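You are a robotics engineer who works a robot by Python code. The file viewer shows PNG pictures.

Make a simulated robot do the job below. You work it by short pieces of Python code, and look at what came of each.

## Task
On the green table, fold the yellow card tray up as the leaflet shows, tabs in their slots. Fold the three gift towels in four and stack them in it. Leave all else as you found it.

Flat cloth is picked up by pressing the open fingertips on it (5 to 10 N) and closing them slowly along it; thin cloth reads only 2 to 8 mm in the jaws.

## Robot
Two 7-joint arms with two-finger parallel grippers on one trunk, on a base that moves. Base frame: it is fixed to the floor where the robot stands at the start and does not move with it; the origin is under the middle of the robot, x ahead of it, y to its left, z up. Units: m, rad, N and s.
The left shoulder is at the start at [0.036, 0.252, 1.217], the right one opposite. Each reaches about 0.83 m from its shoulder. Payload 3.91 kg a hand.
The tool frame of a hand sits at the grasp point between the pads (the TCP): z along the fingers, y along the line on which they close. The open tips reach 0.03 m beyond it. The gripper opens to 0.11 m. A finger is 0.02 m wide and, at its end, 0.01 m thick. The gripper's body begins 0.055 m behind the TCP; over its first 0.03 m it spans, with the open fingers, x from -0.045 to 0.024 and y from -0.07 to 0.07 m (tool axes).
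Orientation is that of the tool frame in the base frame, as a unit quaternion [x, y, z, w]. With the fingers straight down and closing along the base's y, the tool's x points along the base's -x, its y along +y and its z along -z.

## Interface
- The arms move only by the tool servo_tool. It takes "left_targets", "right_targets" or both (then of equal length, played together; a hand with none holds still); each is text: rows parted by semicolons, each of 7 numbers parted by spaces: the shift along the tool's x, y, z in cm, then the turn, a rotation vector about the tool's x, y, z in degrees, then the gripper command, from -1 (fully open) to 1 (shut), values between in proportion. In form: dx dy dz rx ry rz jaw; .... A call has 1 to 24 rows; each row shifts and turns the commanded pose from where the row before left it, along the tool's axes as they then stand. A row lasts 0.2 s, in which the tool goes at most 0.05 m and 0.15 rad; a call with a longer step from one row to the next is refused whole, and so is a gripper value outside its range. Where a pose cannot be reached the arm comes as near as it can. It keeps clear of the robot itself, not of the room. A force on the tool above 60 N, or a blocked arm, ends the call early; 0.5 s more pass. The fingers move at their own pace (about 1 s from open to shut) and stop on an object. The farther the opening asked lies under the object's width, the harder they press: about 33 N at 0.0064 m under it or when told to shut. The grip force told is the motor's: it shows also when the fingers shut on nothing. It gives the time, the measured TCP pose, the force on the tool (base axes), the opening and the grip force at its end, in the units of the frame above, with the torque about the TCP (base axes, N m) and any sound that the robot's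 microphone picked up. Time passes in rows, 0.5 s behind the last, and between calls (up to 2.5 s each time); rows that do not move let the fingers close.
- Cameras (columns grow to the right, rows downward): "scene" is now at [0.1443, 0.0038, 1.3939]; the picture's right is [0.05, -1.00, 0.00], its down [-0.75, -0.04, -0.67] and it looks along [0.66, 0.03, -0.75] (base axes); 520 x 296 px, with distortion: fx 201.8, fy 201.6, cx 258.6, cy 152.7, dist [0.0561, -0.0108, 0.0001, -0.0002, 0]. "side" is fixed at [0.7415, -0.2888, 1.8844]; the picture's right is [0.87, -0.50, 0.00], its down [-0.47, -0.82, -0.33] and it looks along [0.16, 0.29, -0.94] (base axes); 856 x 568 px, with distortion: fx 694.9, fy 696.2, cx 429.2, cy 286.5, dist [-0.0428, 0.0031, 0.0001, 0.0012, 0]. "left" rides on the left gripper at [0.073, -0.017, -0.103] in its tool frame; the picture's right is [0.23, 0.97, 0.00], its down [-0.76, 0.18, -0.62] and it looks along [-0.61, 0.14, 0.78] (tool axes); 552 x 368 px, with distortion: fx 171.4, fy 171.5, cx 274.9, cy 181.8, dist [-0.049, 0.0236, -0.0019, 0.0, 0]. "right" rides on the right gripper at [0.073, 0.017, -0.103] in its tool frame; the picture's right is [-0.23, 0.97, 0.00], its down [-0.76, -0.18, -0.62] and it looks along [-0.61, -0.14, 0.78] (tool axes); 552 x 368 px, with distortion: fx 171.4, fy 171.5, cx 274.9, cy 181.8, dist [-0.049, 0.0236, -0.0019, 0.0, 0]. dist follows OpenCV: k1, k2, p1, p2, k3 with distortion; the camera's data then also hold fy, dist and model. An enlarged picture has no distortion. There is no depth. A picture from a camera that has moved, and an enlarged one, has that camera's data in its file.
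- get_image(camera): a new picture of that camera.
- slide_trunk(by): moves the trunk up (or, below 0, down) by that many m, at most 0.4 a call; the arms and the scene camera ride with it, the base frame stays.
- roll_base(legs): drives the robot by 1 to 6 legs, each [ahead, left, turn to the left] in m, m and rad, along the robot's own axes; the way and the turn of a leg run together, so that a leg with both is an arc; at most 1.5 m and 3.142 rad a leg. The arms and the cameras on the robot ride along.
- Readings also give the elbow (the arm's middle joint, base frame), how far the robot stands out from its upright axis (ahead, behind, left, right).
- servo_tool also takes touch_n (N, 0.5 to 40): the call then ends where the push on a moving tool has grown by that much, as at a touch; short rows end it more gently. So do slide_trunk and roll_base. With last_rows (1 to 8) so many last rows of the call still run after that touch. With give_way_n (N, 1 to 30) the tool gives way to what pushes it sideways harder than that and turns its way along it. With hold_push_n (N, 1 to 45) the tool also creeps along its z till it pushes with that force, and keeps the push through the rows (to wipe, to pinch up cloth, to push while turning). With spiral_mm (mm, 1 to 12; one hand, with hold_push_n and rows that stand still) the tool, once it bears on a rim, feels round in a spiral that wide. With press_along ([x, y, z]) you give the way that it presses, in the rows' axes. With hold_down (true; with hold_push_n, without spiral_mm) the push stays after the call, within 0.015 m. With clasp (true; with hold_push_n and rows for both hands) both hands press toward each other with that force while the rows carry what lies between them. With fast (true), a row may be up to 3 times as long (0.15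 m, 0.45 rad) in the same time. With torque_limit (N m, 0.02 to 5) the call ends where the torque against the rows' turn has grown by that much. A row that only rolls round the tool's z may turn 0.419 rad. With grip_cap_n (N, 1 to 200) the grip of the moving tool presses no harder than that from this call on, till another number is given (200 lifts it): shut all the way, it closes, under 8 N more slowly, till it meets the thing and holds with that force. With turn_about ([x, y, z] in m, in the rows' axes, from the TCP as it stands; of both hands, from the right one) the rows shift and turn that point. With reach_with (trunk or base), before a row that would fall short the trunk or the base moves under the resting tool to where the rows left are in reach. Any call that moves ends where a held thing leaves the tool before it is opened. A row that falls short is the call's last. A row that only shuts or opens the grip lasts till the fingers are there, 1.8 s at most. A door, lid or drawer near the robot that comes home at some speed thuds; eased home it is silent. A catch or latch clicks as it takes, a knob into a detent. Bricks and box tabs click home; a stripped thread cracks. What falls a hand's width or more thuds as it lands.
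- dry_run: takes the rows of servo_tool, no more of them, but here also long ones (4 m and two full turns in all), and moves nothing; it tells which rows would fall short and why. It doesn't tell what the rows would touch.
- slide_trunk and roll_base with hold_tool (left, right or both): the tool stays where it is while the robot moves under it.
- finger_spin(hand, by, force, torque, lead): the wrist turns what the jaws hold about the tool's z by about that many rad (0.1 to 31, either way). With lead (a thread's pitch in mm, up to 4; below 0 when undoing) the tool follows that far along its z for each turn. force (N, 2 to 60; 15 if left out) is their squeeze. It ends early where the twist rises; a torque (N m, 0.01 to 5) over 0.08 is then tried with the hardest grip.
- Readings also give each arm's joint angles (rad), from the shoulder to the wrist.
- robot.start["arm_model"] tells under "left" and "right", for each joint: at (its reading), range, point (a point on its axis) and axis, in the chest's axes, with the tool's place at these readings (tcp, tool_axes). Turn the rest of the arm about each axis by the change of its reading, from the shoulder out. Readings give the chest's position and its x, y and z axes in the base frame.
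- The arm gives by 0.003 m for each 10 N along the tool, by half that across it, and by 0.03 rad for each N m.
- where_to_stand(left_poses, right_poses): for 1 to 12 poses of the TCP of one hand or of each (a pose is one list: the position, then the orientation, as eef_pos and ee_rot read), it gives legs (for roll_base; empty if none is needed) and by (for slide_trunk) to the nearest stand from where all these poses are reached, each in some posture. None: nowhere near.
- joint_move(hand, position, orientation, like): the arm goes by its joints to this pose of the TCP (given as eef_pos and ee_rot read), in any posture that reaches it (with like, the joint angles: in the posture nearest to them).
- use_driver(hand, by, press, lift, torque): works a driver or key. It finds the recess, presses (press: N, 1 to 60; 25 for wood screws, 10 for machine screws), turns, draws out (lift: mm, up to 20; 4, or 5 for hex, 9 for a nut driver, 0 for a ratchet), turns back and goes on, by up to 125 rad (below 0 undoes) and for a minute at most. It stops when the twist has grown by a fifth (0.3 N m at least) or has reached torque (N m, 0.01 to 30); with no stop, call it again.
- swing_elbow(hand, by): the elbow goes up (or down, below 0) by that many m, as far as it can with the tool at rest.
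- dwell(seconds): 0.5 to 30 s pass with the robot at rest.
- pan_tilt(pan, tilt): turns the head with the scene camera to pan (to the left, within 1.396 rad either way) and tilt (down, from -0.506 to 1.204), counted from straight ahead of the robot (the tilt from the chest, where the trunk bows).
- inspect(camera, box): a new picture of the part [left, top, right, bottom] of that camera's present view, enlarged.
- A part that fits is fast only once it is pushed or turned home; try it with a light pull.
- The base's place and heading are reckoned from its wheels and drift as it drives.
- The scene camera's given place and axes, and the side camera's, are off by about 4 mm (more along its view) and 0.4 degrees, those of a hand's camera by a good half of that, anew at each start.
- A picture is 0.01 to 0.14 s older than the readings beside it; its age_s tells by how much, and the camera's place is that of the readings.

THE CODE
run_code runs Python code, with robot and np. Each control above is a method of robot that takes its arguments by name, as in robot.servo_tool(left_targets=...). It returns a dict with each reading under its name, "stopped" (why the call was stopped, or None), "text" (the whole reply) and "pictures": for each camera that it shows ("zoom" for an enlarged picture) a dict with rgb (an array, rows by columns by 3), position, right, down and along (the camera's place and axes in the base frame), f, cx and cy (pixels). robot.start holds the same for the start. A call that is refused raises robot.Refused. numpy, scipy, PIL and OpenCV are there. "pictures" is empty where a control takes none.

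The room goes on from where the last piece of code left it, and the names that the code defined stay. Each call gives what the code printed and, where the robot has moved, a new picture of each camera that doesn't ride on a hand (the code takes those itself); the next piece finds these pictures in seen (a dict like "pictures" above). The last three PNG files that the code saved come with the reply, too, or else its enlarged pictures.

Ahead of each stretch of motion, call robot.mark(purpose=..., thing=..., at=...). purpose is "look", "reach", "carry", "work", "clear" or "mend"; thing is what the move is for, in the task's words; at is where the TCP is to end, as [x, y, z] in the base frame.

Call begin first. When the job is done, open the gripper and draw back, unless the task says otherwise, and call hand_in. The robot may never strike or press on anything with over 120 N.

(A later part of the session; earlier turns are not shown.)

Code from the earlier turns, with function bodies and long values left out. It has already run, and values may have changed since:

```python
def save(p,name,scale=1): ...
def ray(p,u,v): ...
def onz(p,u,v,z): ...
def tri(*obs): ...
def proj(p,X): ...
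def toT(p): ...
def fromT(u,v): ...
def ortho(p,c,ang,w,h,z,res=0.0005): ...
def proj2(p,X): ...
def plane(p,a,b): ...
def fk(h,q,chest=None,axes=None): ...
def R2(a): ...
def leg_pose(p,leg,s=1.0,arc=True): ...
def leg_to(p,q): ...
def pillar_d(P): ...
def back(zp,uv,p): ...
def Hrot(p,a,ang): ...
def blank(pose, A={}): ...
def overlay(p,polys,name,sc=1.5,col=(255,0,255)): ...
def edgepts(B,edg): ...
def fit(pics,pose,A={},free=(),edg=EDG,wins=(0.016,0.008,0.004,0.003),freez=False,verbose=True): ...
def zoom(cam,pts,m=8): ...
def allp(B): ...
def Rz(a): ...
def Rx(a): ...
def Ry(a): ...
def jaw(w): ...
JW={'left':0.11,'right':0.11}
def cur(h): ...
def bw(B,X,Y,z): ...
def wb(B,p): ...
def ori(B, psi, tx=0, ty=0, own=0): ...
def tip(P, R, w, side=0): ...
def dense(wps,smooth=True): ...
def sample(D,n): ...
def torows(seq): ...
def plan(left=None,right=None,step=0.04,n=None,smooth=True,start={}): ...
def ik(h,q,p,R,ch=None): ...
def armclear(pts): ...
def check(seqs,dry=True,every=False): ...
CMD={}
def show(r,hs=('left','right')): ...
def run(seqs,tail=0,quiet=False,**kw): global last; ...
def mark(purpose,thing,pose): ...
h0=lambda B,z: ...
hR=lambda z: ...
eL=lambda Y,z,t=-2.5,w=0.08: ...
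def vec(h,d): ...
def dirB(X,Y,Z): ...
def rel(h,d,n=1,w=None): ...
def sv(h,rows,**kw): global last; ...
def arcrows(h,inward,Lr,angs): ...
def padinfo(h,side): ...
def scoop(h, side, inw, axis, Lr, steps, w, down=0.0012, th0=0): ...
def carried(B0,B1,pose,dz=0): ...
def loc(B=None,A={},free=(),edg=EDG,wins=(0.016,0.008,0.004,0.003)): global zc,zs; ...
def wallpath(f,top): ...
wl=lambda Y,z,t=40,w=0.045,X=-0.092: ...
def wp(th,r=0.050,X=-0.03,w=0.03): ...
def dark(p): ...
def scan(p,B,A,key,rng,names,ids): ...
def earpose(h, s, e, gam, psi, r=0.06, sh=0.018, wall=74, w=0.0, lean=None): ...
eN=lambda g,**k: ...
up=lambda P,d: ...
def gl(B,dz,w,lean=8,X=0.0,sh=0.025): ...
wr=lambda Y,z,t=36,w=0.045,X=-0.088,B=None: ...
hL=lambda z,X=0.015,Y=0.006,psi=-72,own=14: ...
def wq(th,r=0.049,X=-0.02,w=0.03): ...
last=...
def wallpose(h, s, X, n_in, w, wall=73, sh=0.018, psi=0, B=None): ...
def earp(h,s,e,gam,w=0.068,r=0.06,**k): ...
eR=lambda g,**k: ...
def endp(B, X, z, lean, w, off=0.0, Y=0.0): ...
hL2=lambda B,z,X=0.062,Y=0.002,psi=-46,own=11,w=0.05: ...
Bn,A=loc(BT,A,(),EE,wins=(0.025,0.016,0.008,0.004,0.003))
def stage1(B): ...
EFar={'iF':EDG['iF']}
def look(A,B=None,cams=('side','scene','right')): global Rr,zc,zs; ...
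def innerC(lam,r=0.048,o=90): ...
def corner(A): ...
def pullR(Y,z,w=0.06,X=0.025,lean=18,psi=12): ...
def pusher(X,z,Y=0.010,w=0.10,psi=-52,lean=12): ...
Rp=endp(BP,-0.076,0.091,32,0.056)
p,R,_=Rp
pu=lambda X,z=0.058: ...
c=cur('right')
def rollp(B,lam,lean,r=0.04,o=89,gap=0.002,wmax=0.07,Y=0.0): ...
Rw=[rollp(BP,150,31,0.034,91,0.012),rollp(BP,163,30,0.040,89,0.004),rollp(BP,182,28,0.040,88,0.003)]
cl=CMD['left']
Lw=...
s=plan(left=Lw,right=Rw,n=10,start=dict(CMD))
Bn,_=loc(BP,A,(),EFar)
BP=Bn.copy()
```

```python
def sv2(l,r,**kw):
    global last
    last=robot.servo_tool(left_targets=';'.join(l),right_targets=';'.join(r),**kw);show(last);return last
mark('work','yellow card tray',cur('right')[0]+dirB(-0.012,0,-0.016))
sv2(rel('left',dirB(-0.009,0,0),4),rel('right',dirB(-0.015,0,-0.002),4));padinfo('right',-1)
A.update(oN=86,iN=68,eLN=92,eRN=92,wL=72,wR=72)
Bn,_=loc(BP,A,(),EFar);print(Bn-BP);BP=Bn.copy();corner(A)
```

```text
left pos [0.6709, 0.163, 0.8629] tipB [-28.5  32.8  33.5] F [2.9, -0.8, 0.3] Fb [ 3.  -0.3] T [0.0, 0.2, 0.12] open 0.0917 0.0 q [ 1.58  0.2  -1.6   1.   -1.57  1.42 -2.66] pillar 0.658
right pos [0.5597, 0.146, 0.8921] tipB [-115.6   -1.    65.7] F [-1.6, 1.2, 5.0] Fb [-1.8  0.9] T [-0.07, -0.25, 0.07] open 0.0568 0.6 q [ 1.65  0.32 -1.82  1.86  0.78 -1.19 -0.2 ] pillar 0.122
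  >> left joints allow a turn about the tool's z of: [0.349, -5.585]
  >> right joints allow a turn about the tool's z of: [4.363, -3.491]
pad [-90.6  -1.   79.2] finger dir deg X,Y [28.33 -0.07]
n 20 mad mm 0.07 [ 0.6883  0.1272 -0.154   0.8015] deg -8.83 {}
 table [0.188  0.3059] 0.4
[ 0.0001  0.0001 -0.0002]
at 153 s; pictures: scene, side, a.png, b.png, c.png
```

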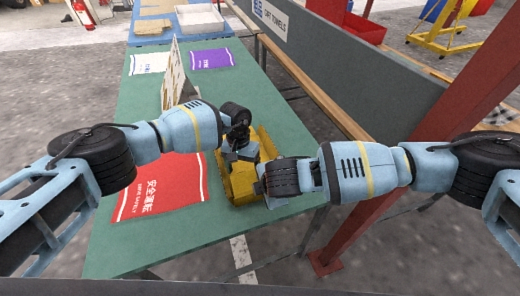

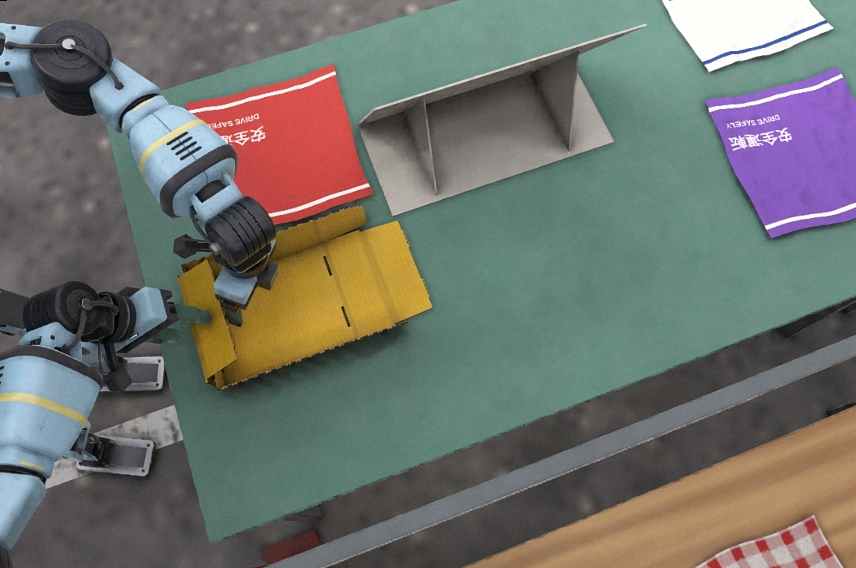

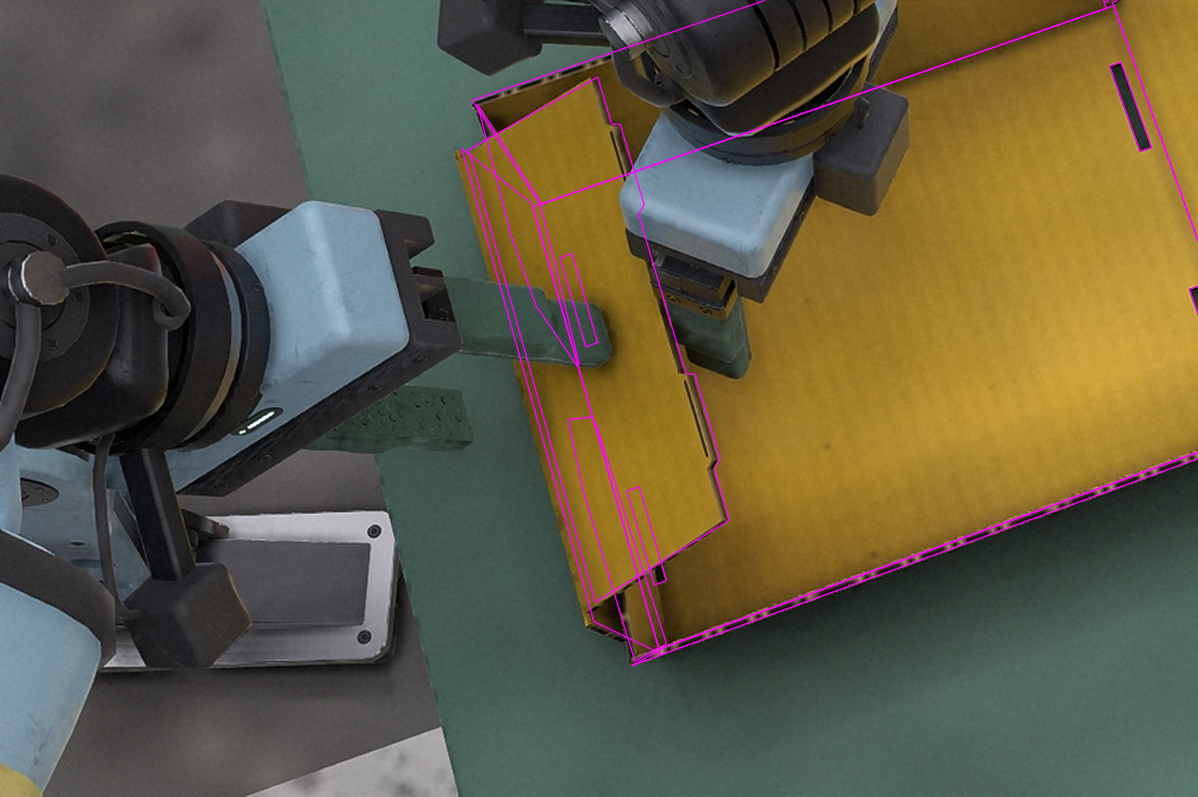

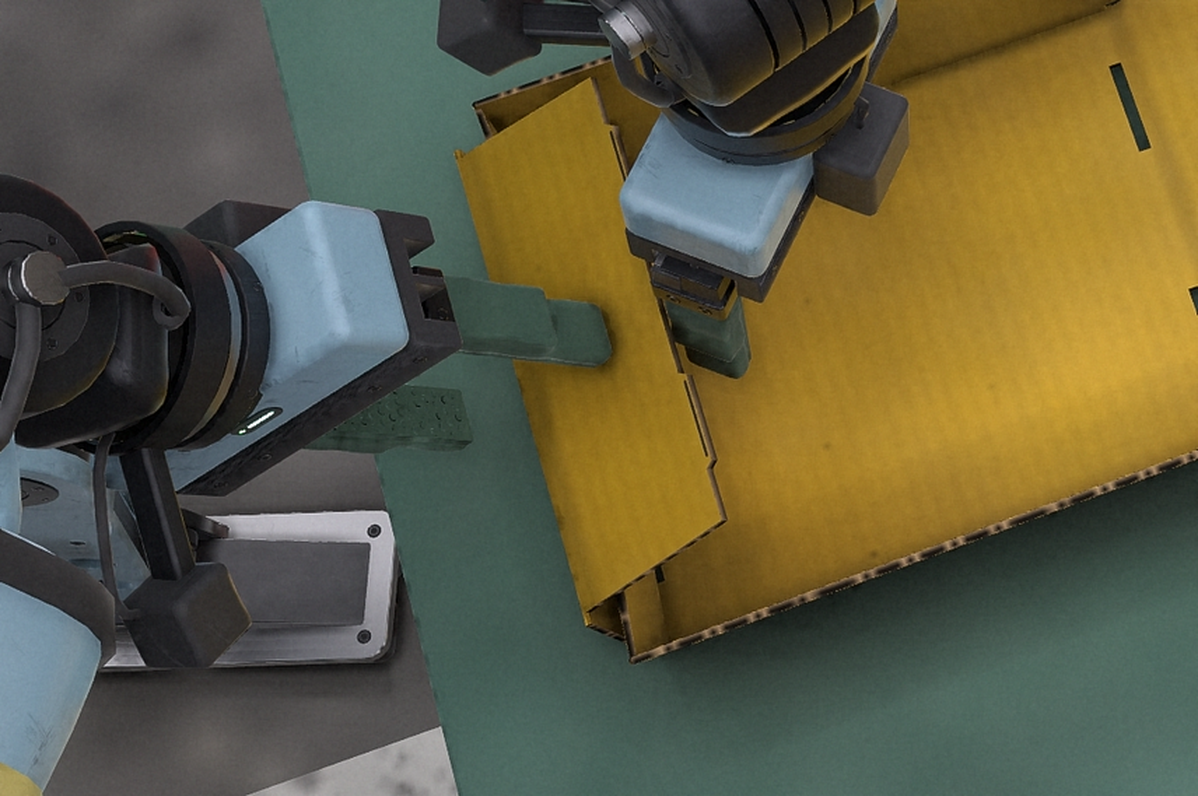

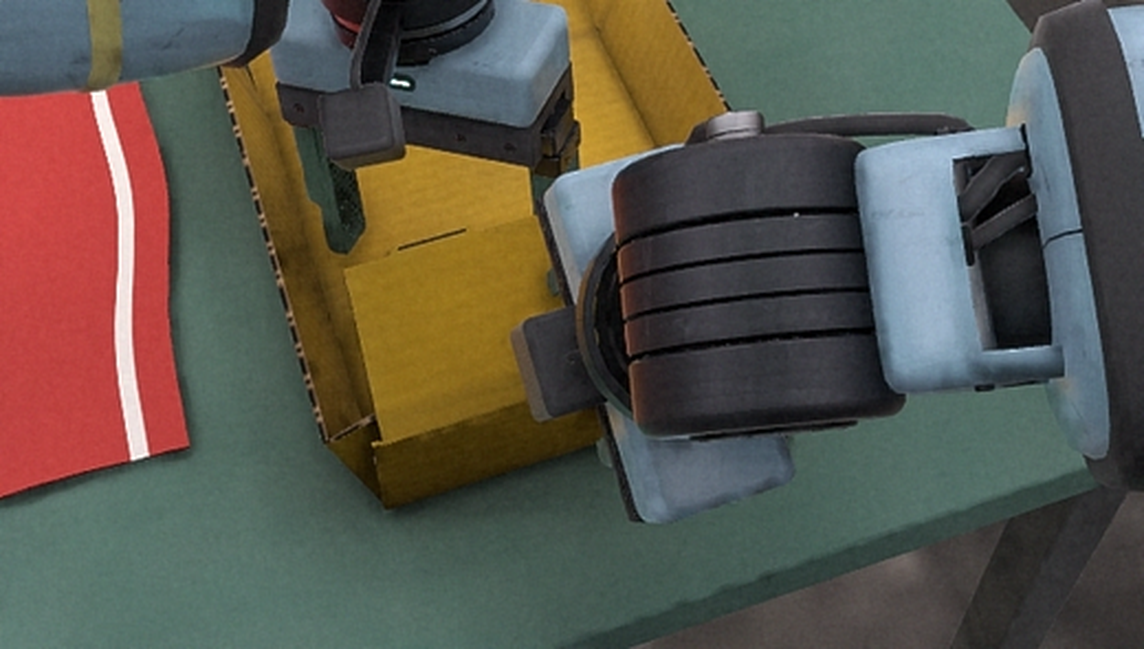

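```python
sv2(rel('left',dirB(0.010,0,-0.008),8),rel('right',dirB(0.005,0,-0.020),8),touch_n=14);padinfo('right',-1)
A.update(oN=86,iN=94,eLN=95,eRN=95,wL=82,wR=82)
Bn,_=loc(BP,A,(),EFar);print(Bn-BP);BP=Bn.copy();corner(A)
```

```text
left pos [0.6793, 0.1621, 0.8551] tipB [-20.1  33.3  25.7] F [0.3, -0.4, 0.1] Fb [ 0.4 -0.3] T [0.04, 0.06, -0.01] open 0.0919 0.0 q [ 1.57  0.17 -1.61  0.92 -1.58  1.42 -2.7 ] pillar 0.650
right pos [0.5647, 0.1452, 0.8854] tipB [-109.8   -1.2   59.5] F [-0.2, 0.4, 4.4] Fb [-0.3  0.4] T [-0.05, -0.23, 0.05] open 0.0569 1.4 q [ 1.63  0.32 -1.82  1.84  0.72 -1.18 -0.19] pillar 0.124
  >> left joints allow a turn about the tool's z of: [0.175, -5.585]
  >> right joints allow a turn about the tool's z of: [4.363, -3.491]
  >> stopped in row 8 (right hand): the force on the tool changed by as much as was asked; the commanded pose now lies on the row's line, as far along as the tool got
pad [-85.2  -1.2  73.8] finger dir deg X,Y [30.18 -0.09]
n 19 mad mm 0.07 [ 0.6883  0.1271 -0.1539  0.8015] deg -8.82 {}
 table [0.188  0.3059] 0.4
[ 0.     -0.0001  0.0001]
at 155 s; pictures: scene, side, a.png, b.png, c.png
```

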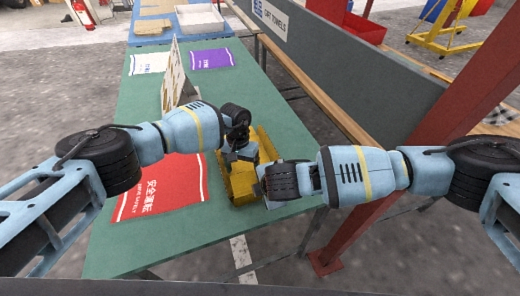

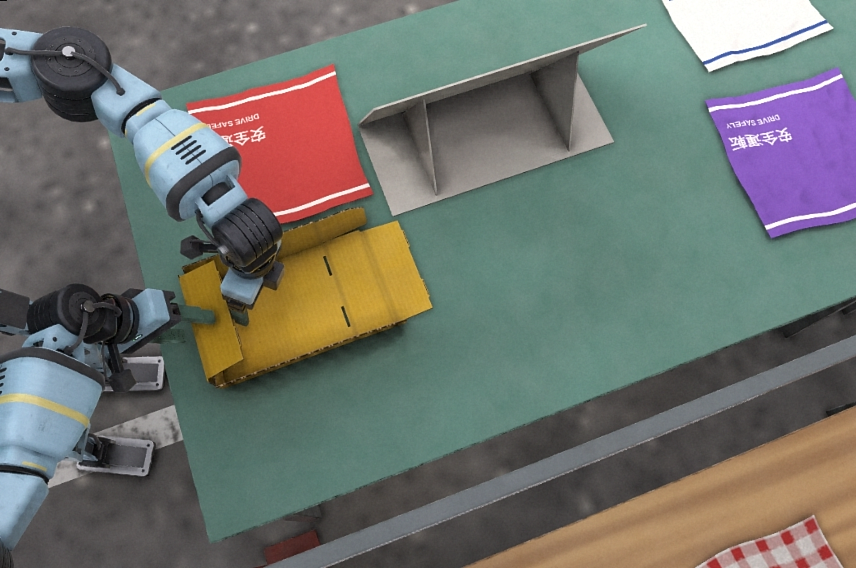

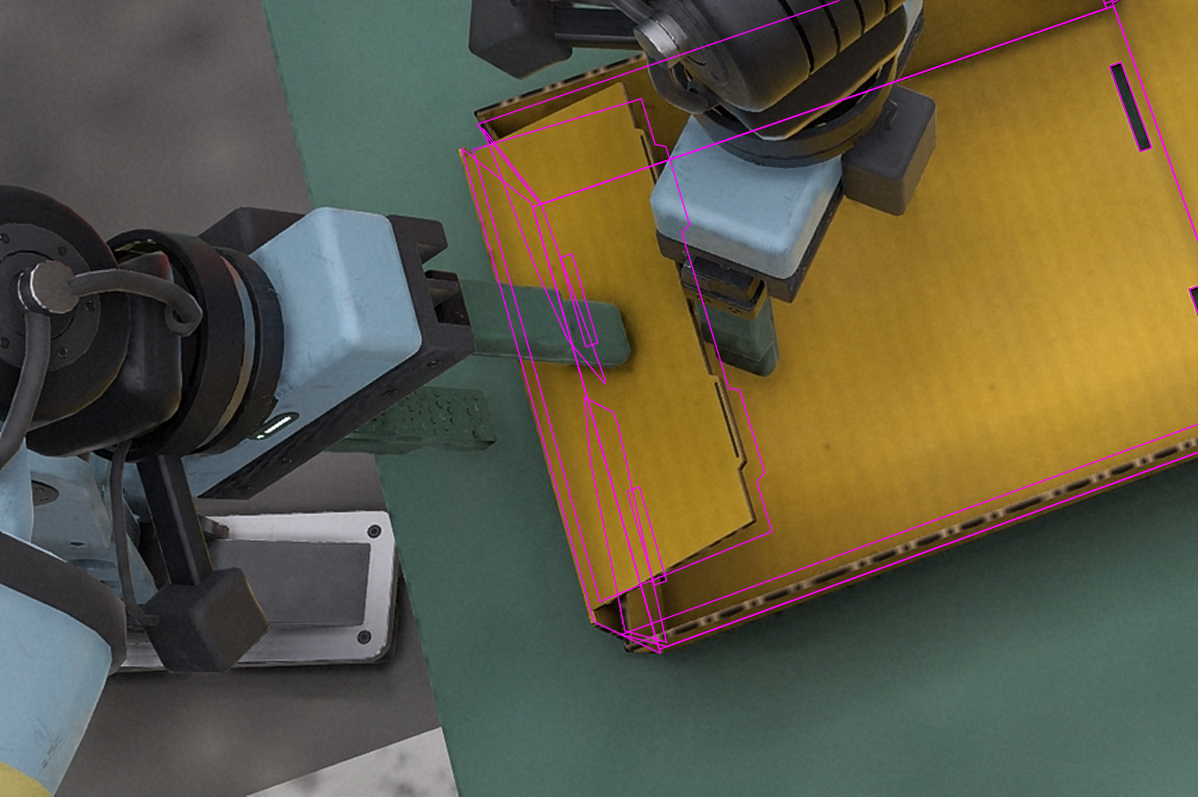

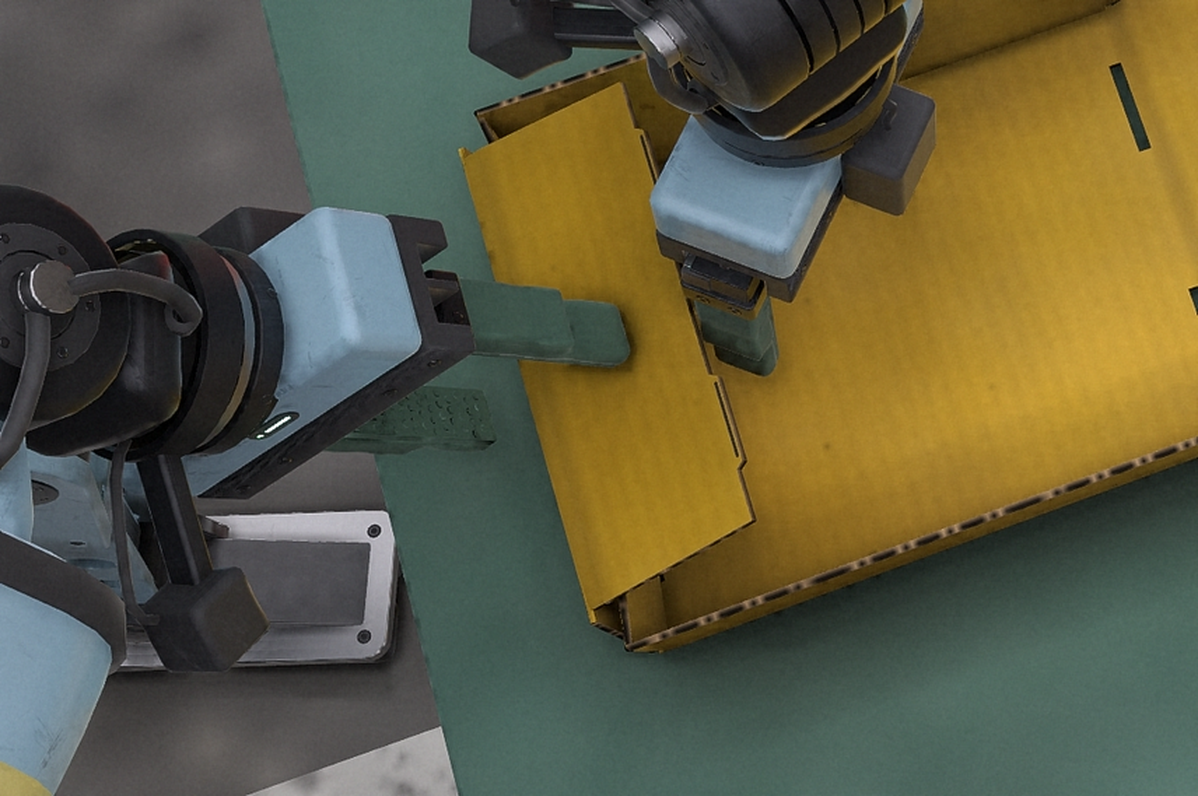

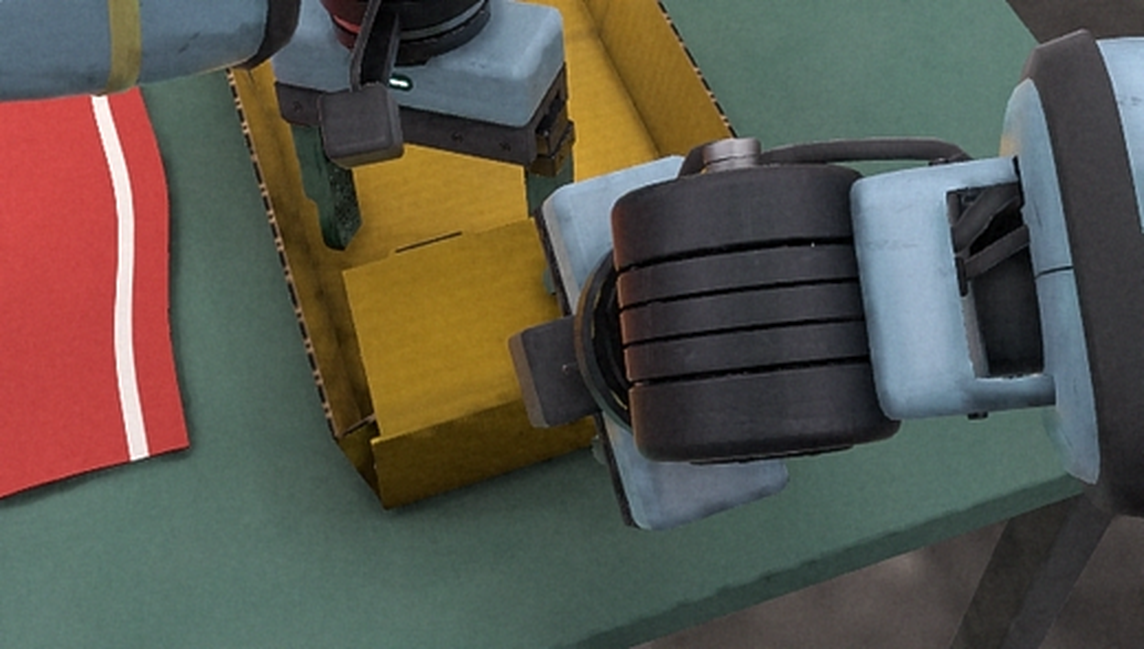

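```python
sv2(rel('left',dirB(0.005,0,-0.002),10),rel('right',dirB(0.003,0,-0.024),10),touch_n=14);padinfo('right',-1)
A.update(oN=86,iN=104,eLN=93,eRN=93,wL=85,wR=85)
Bn,_=loc(BP,A,(),EFar);print(Bn-BP);BP=Bn.copy();corner(A)
```

```text
left pos [0.6844, 0.161, 0.8539] tipB [-14.8  33.1  24.5] F [0.3, 0.2, 0.0] Fb [0.3 0.2] T [-0.04, 0.05, 0.0] open 0.0919 0.1 q [ 1.57  0.16 -1.6   0.89 -1.57  1.42 -2.72] pillar 0.647
right pos [0.5663, 0.1448, 0.8809] tipB [-107.9   -1.4   55.1] F [0.6, -0.5, 4.5] Fb [ 0.7 -0.4] T [-0.03, -0.25, 0.04] open 0.057 1.8 q [ 1.61  0.32 -1.82  1.83  0.7  -1.18 -0.19] pillar 0.125
  >> left joints allow a turn about the tool's z of: [0.175, -5.76]
  >> right joints allow a turn about the tool's z of: [4.363, -3.491]
  >> stopped in row 7 (right hand): the force on the tool changed by as much as was asked; the commanded pose now lies on the row's line, as far along as the tool got
pad [-83.4  -1.4  69.7] finger dir deg X,Y [30.79 -0.29]
n 19 mad mm 0.09 [ 0.6883  0.127  -0.1536  0.8015] deg -8.80 {}
 table [0.188  0.3058] 0.5
[-0.     -0.0001  0.0003]
at 157 s; pictures: scene, side, a.png, b.png, c.png
```

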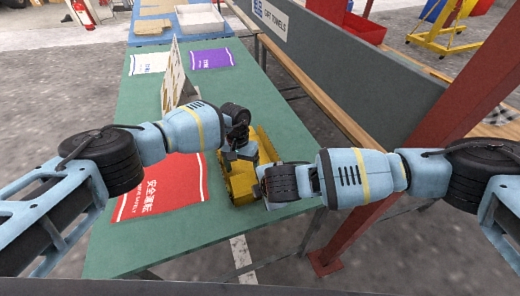

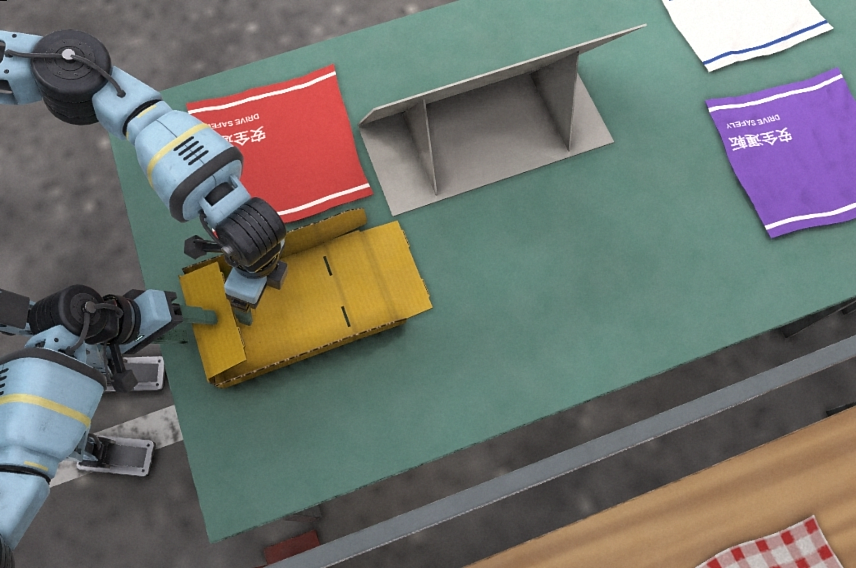

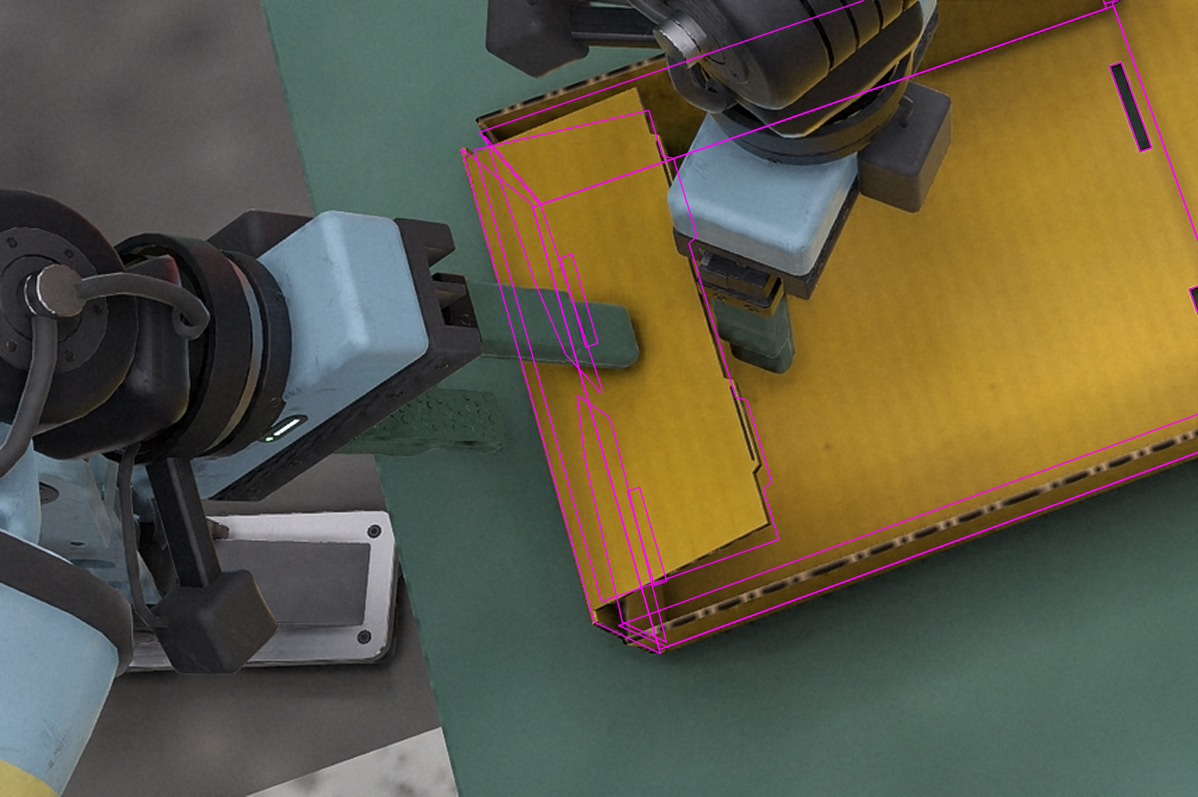

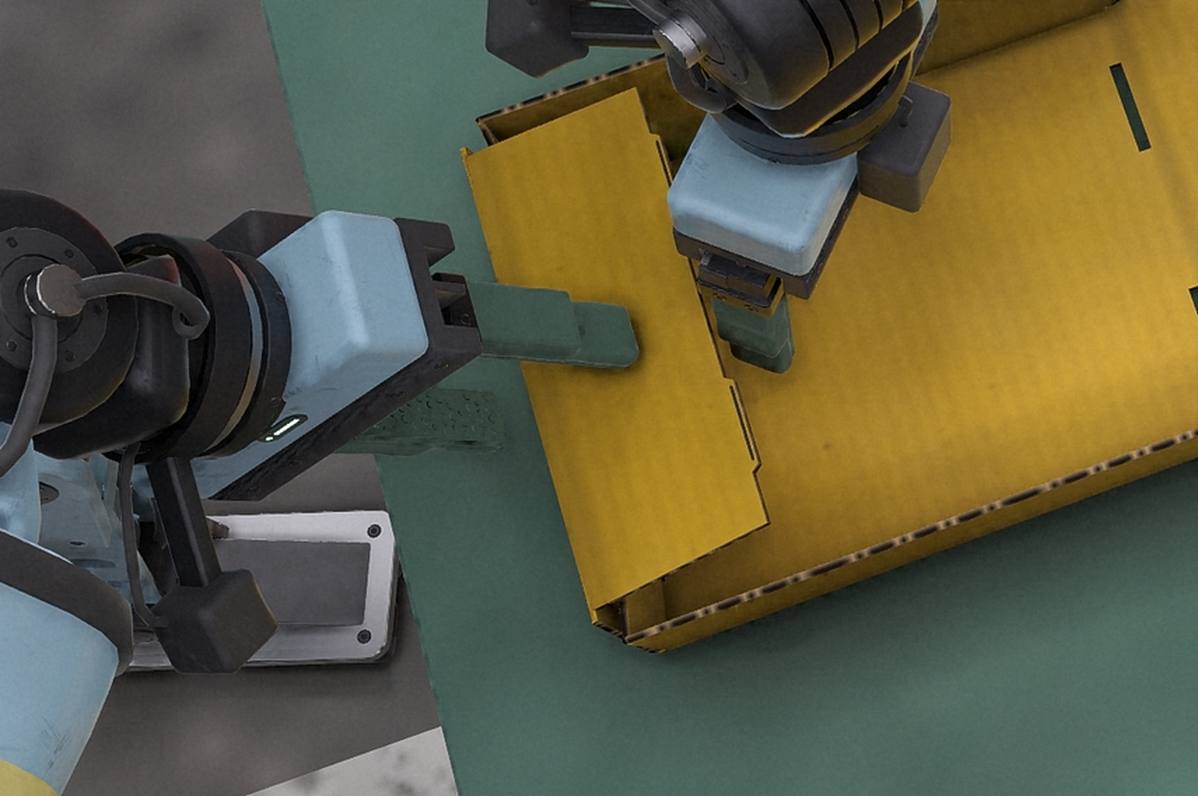

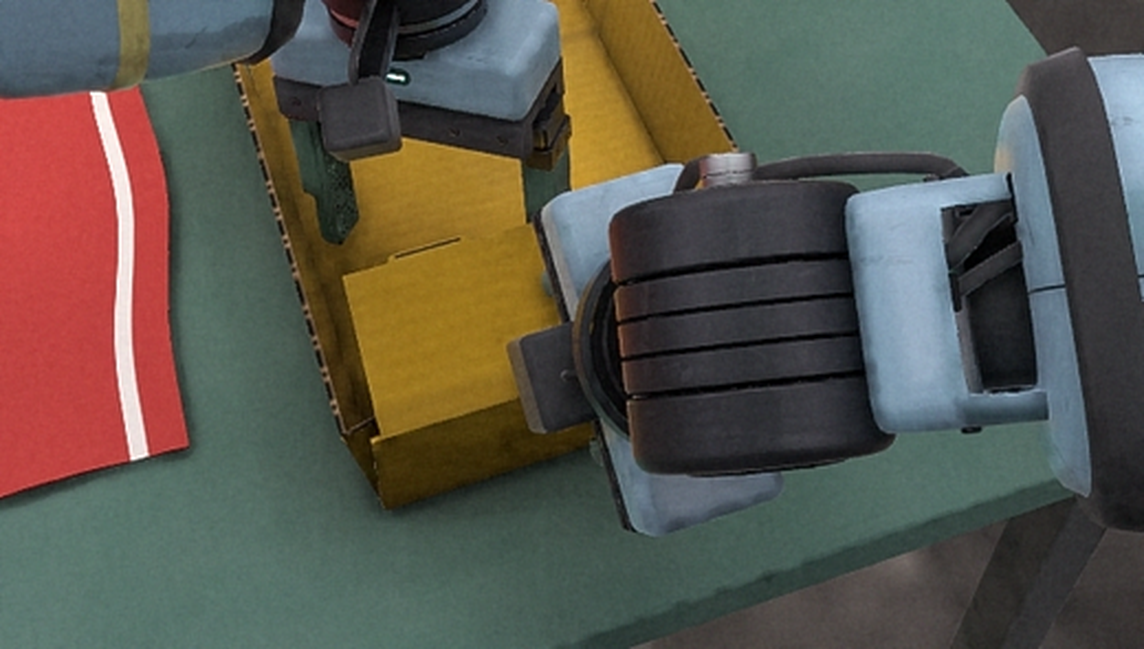

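```python
def rollp(B,lam,lean,r=0.032,o=89,gap=0.001,Y=0.0,dz=0.0):
    C=innerC(lam,r,o);zo=C[1]-0.02;xo=-0.1165-zo/np.tan(np.radians(o))
    w=(C[0]-xo+gap)/np.cos(np.radians(lean));return endp(B,C[0],C[1]+dz,lean,w,0.0,Y)
c=cur('left');Lw=[(c[0]+dirB(0.03,0.0,0.012),c[1],c[2]),(c[0]+dirB(0.045,0.012,0.05),ori(BP,-25,ty=2,tx=-6),0.07)]
check(plan(left=Lw),dry=False)
mark('clear','yellow card tray',Lw[-1]);run(plan(left=Lw,step=0.02))
Rw=[rollp(BP,186,27,0.031,87,0.004,dz=-0.004),rollp(BP,205,21,0.032,88,0.002,dz=-0.004),rollp(BP,222,15,0.033,89,0.001,dz=-0.003)]
print([round(w[2],4) for w in Rw])
c=cur('right');s=plan(right=Rw,n=14,start={'right':(c[0]-[0,0,0.002],c[1],c[2])});check(s)
mark('work','yellow card tray',Rw[-1])
run(s,touch_n=18,grip_cap_n=25);padinfo('right',-1)
A.update(oN=89,iN=128,eLN=92,eRN=92,wL=86,wR=86)
Bn,_=loc(BP,A,(),EFar);print(Bn-BP);BP=Bn.copy();corner(A)
```

```text
left rows 4 ikerr 0.0002 pillar 0.458 q [ 1.66  0.29 -1.59  1.06 -1.63  1.32 -2.43] elbow [0.08 0.64] 1.15 ext 0.583
left pos [0.7304, 0.1651, 0.9031] tipB [34.7 40.7 73.3] F [0.2, 0.6, -0.1] Fb [0.1 0.6] T [-0.1, 0.02, 0.0] open 0.0702 0.1 q [ 1.65  0.29 -1.58  1.05 -1.64  1.32 -2.44] pillar 0.689
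  >> left joints allow a turn about the tool's z of: [0.524, -5.411]
[np.float64(0.0477), np.float64(0.0431), np.float64(0.0376)]
right rows 14 ikerr 0.0002 pillar 0.126 q [ 1.63  0.22 -1.78  1.58  1.09 -1.19 -0.47] elbow [-0.14  0.07] 1.13 ext 0.494
every row is in reach
right pos [0.5813, 0.1433, 0.8696] tipB [-100.3   -0.4   40.7] F [0.1, -0.5, 8.8] Fb [ 0.2 -0.5] T [-0.08, -0.19, 0.0] open 0.0376 1.6 q [ 1.63  0.22 -1.78  1.59  1.09 -1.2  -0.46] pillar 0.134
  >> right joints allow a turn about the tool's z of: [4.363, -2.618]
pad [-82.2  -0.4  45.6] finger dir deg X,Y [15.26 -0.23]
n 19 mad mm 0.08 [ 0.6867  0.1282 -0.1517  0.8015] deg -8.69 {}
 table [0.1862 0.3066] 0.6
[-0.0016  0.0011  0.0019]
at 162 s; pictures: scene, side, a.png, b.png, c.png
```

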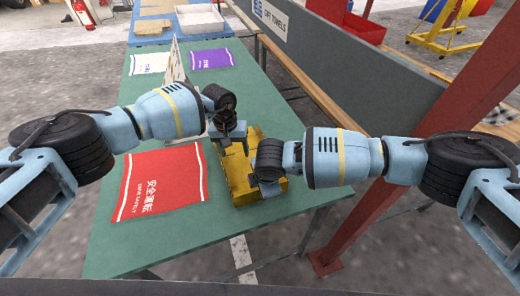

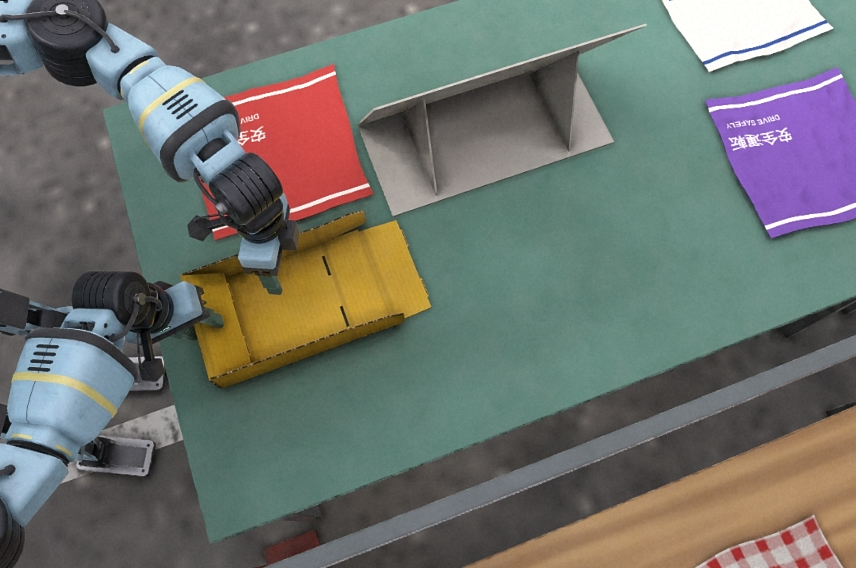

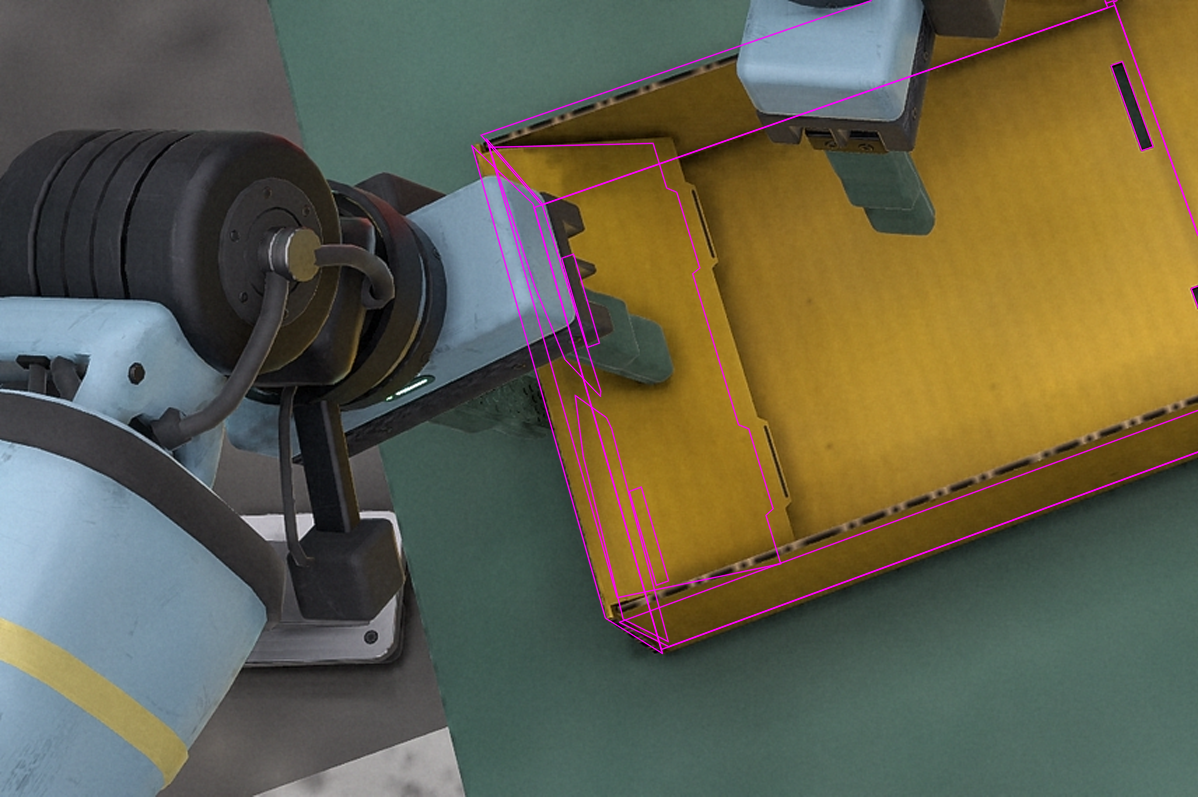

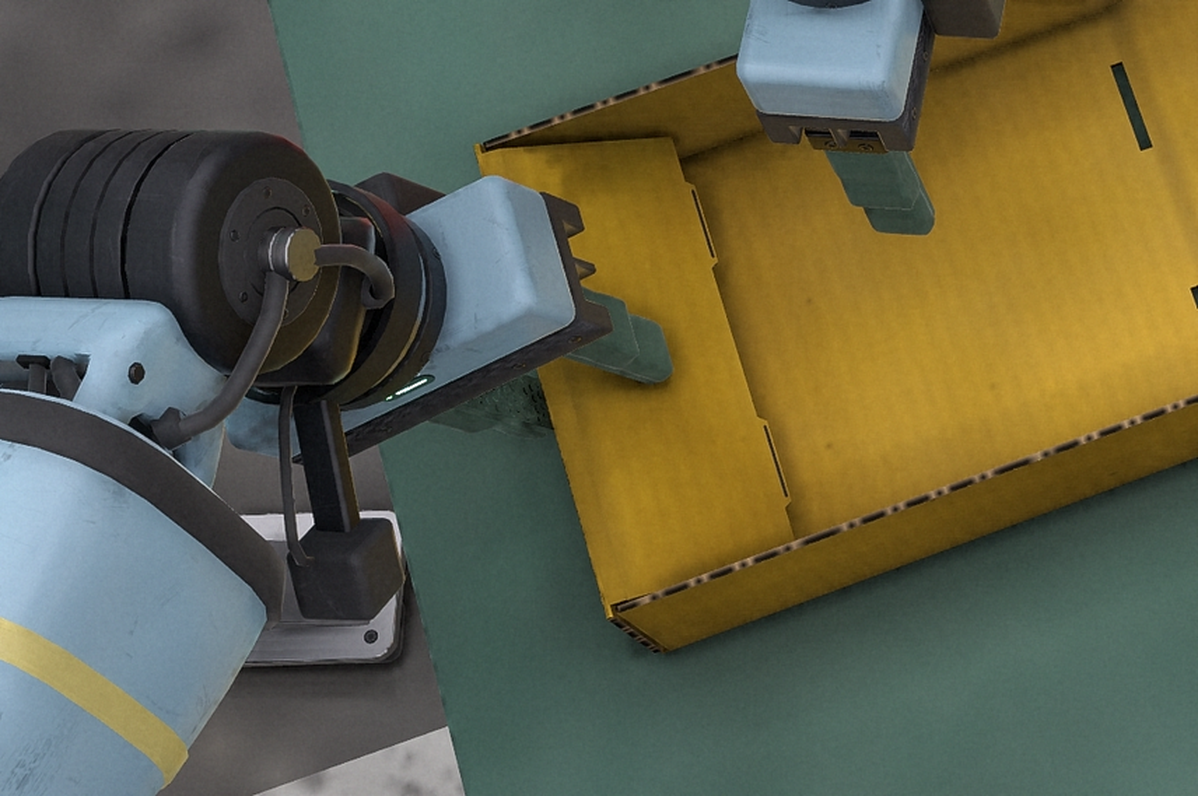

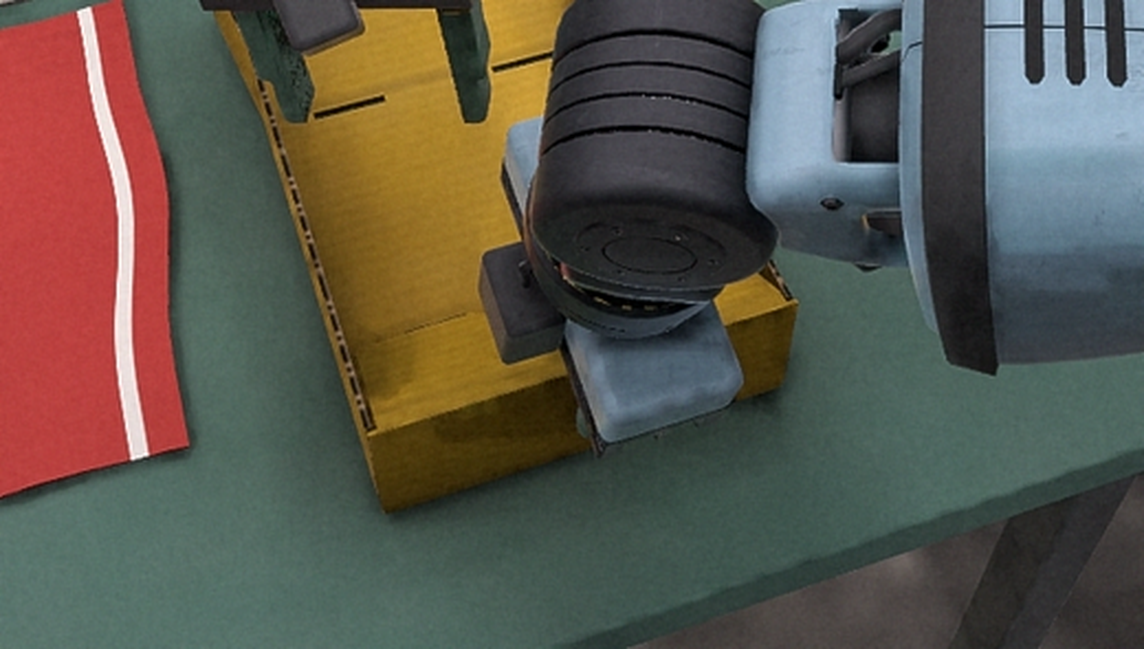

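```python
import inspect as _i
print(A,BP,CMD['right'],JW)
corner(A)
show(last)
```

```text
{'wL': 86, 'eLN': 92, 'wR': 86, 'eRN': 92, 'oN': 89, 'iN': 128} [ 0.6867  0.1282 -0.1517] (array([0.5819, 0.1435, 0.8662]), array([[-0.153 , -0.9546,  0.2558],
       [-0.9882,  0.1478, -0.0396],
       [-0.    , -0.2588, -0.9659]]), 0.03756203009928094) {'left': 0.07, 'right': 0.03756203009928094}
left pos [0.7305, 0.1654, 0.9029] tipB [36.5 40.1 73.1] F [0.2, 0.1, -0.1] Fb [0.2 0.1] T [-0.02, 0.03, -0.01] open 0.0702 0.0 q [ 1.65  0.29 -1.58  1.05 -1.63  1.32 -2.44] pillar 0.687
right pos [0.5813, 0.1433, 0.8696] tipB [-98.5  -1.1  40.7] F [0.1, -0.5, 8.8] Fb [ 0.2 -0.5] T [-0.08, -0.19, 0.0] open 0.0376 1.6 q [ 1.63  0.22 -1.78  1.59  1.09 -1.2  -0.46] pillar 0.134
  >> right joints allow a turn about the tool's z of: [4.363, -2.618]
at 162 s; pictures: a.png, b.png, c.png
```

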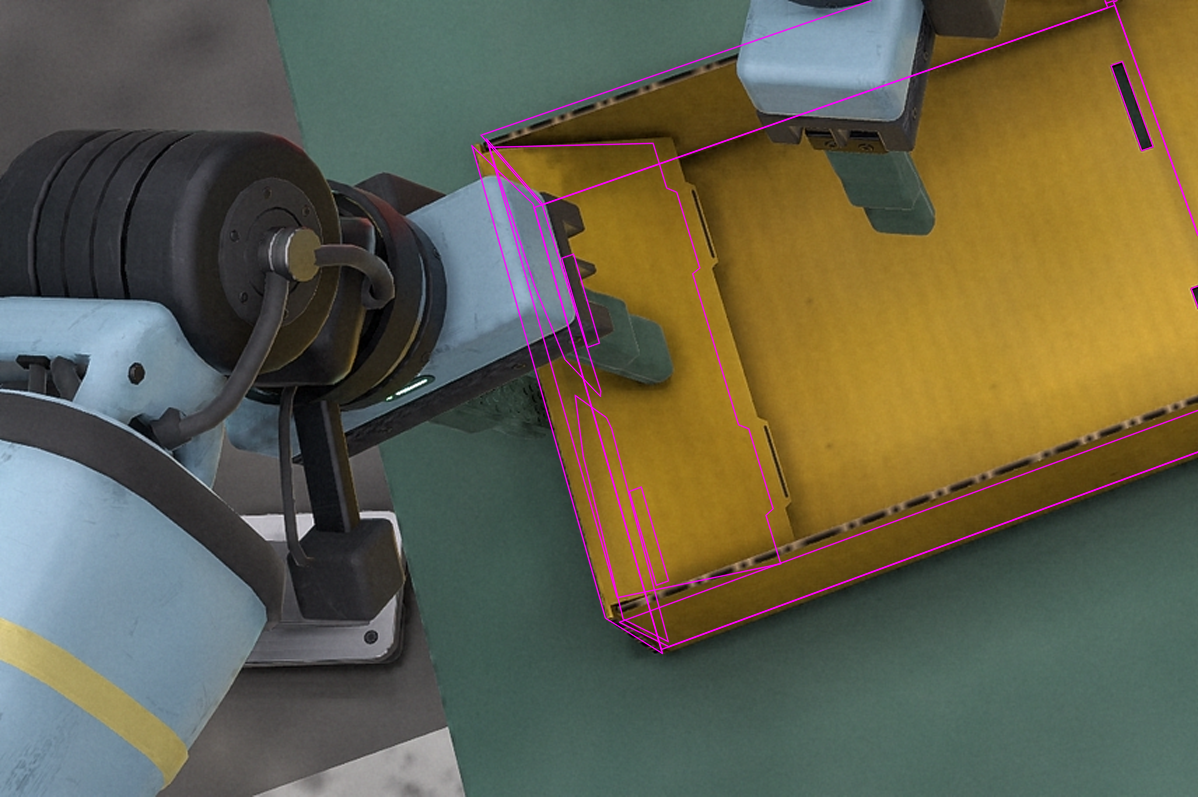

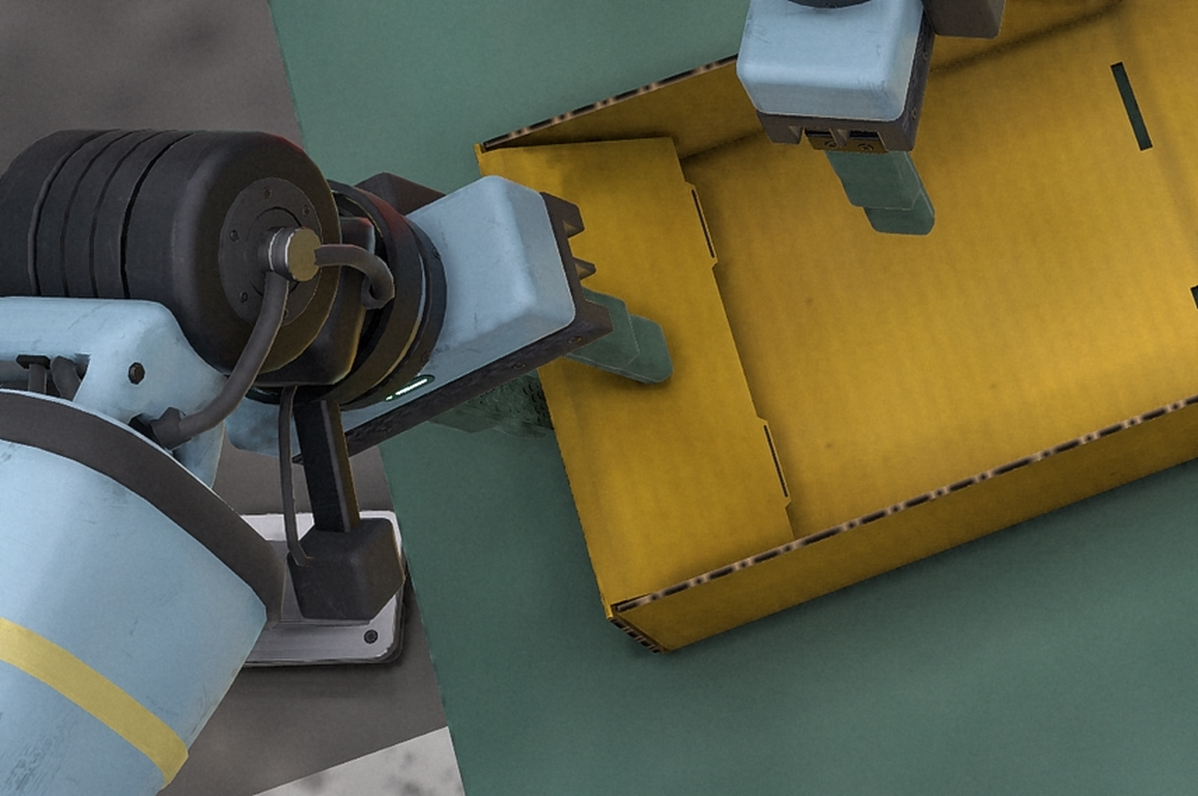

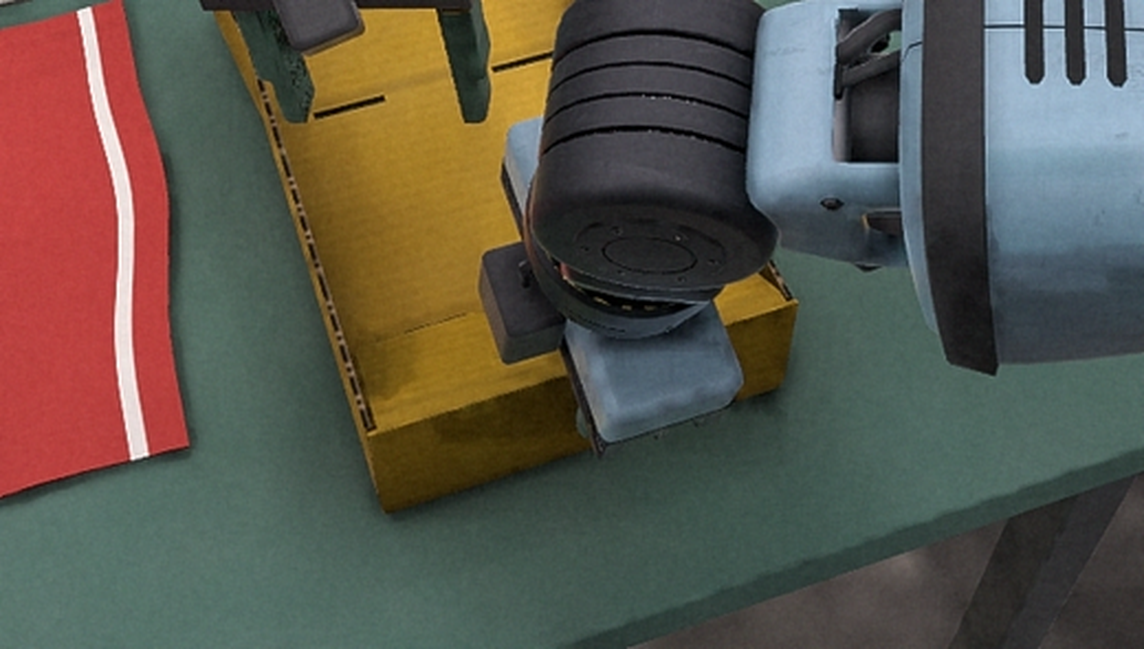

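```python
print(innerC(245,0.036,90),rollp(BP,245,7,0.036,90)[2])
g=rollp(BP,245,7,0.036,90,0.001,dz=-0.002)
S=plan(right=[rollp(BP,233,11,0.0345,89.5,0.001,dz=-0.003),g],n=7,start={'right':CMD['right']})
check(S)
mark('work','yellow card tray: near inner wall',g)
run(S,tail=2);padinfo('right',-1)
A['iN']=150;corner(A)
```

```text
[-0.0887  0.0352] 0.02898328988132565
right rows 7 ikerr 0.0002 pillar 0.136 q [ 1.62  0.17 -1.76  1.45  1.24 -1.25 -0.6 ] elbow [-0.14  0.08] 1.13 ext 0.519
every row is in reach
right pos [0.58, 0.1441, 0.8597] tipB [-104.2   -0.3   29.9] F [-0.1, -0.9, 5.5] Fb [ 0.  -0.9] T [-0.06, -0.09, 0.01] open 0.0277 2.5 q [ 1.62  0.17 -1.75  1.46  1.24 -1.26 -0.59] pillar 0.143
  >> left_mean force: [0.11, 0.12, -0.18]
  >> right_mean force: [0.04, -0.86, 5.26]
  >> right joints allow a turn about the tool's z of: [4.363, -2.443]
pad [-90.5  -0.4  31.6] finger dir deg X,Y [6.99 0.04]
at 164 s; pictures: scene, side, a.png, b.png, c.png
```

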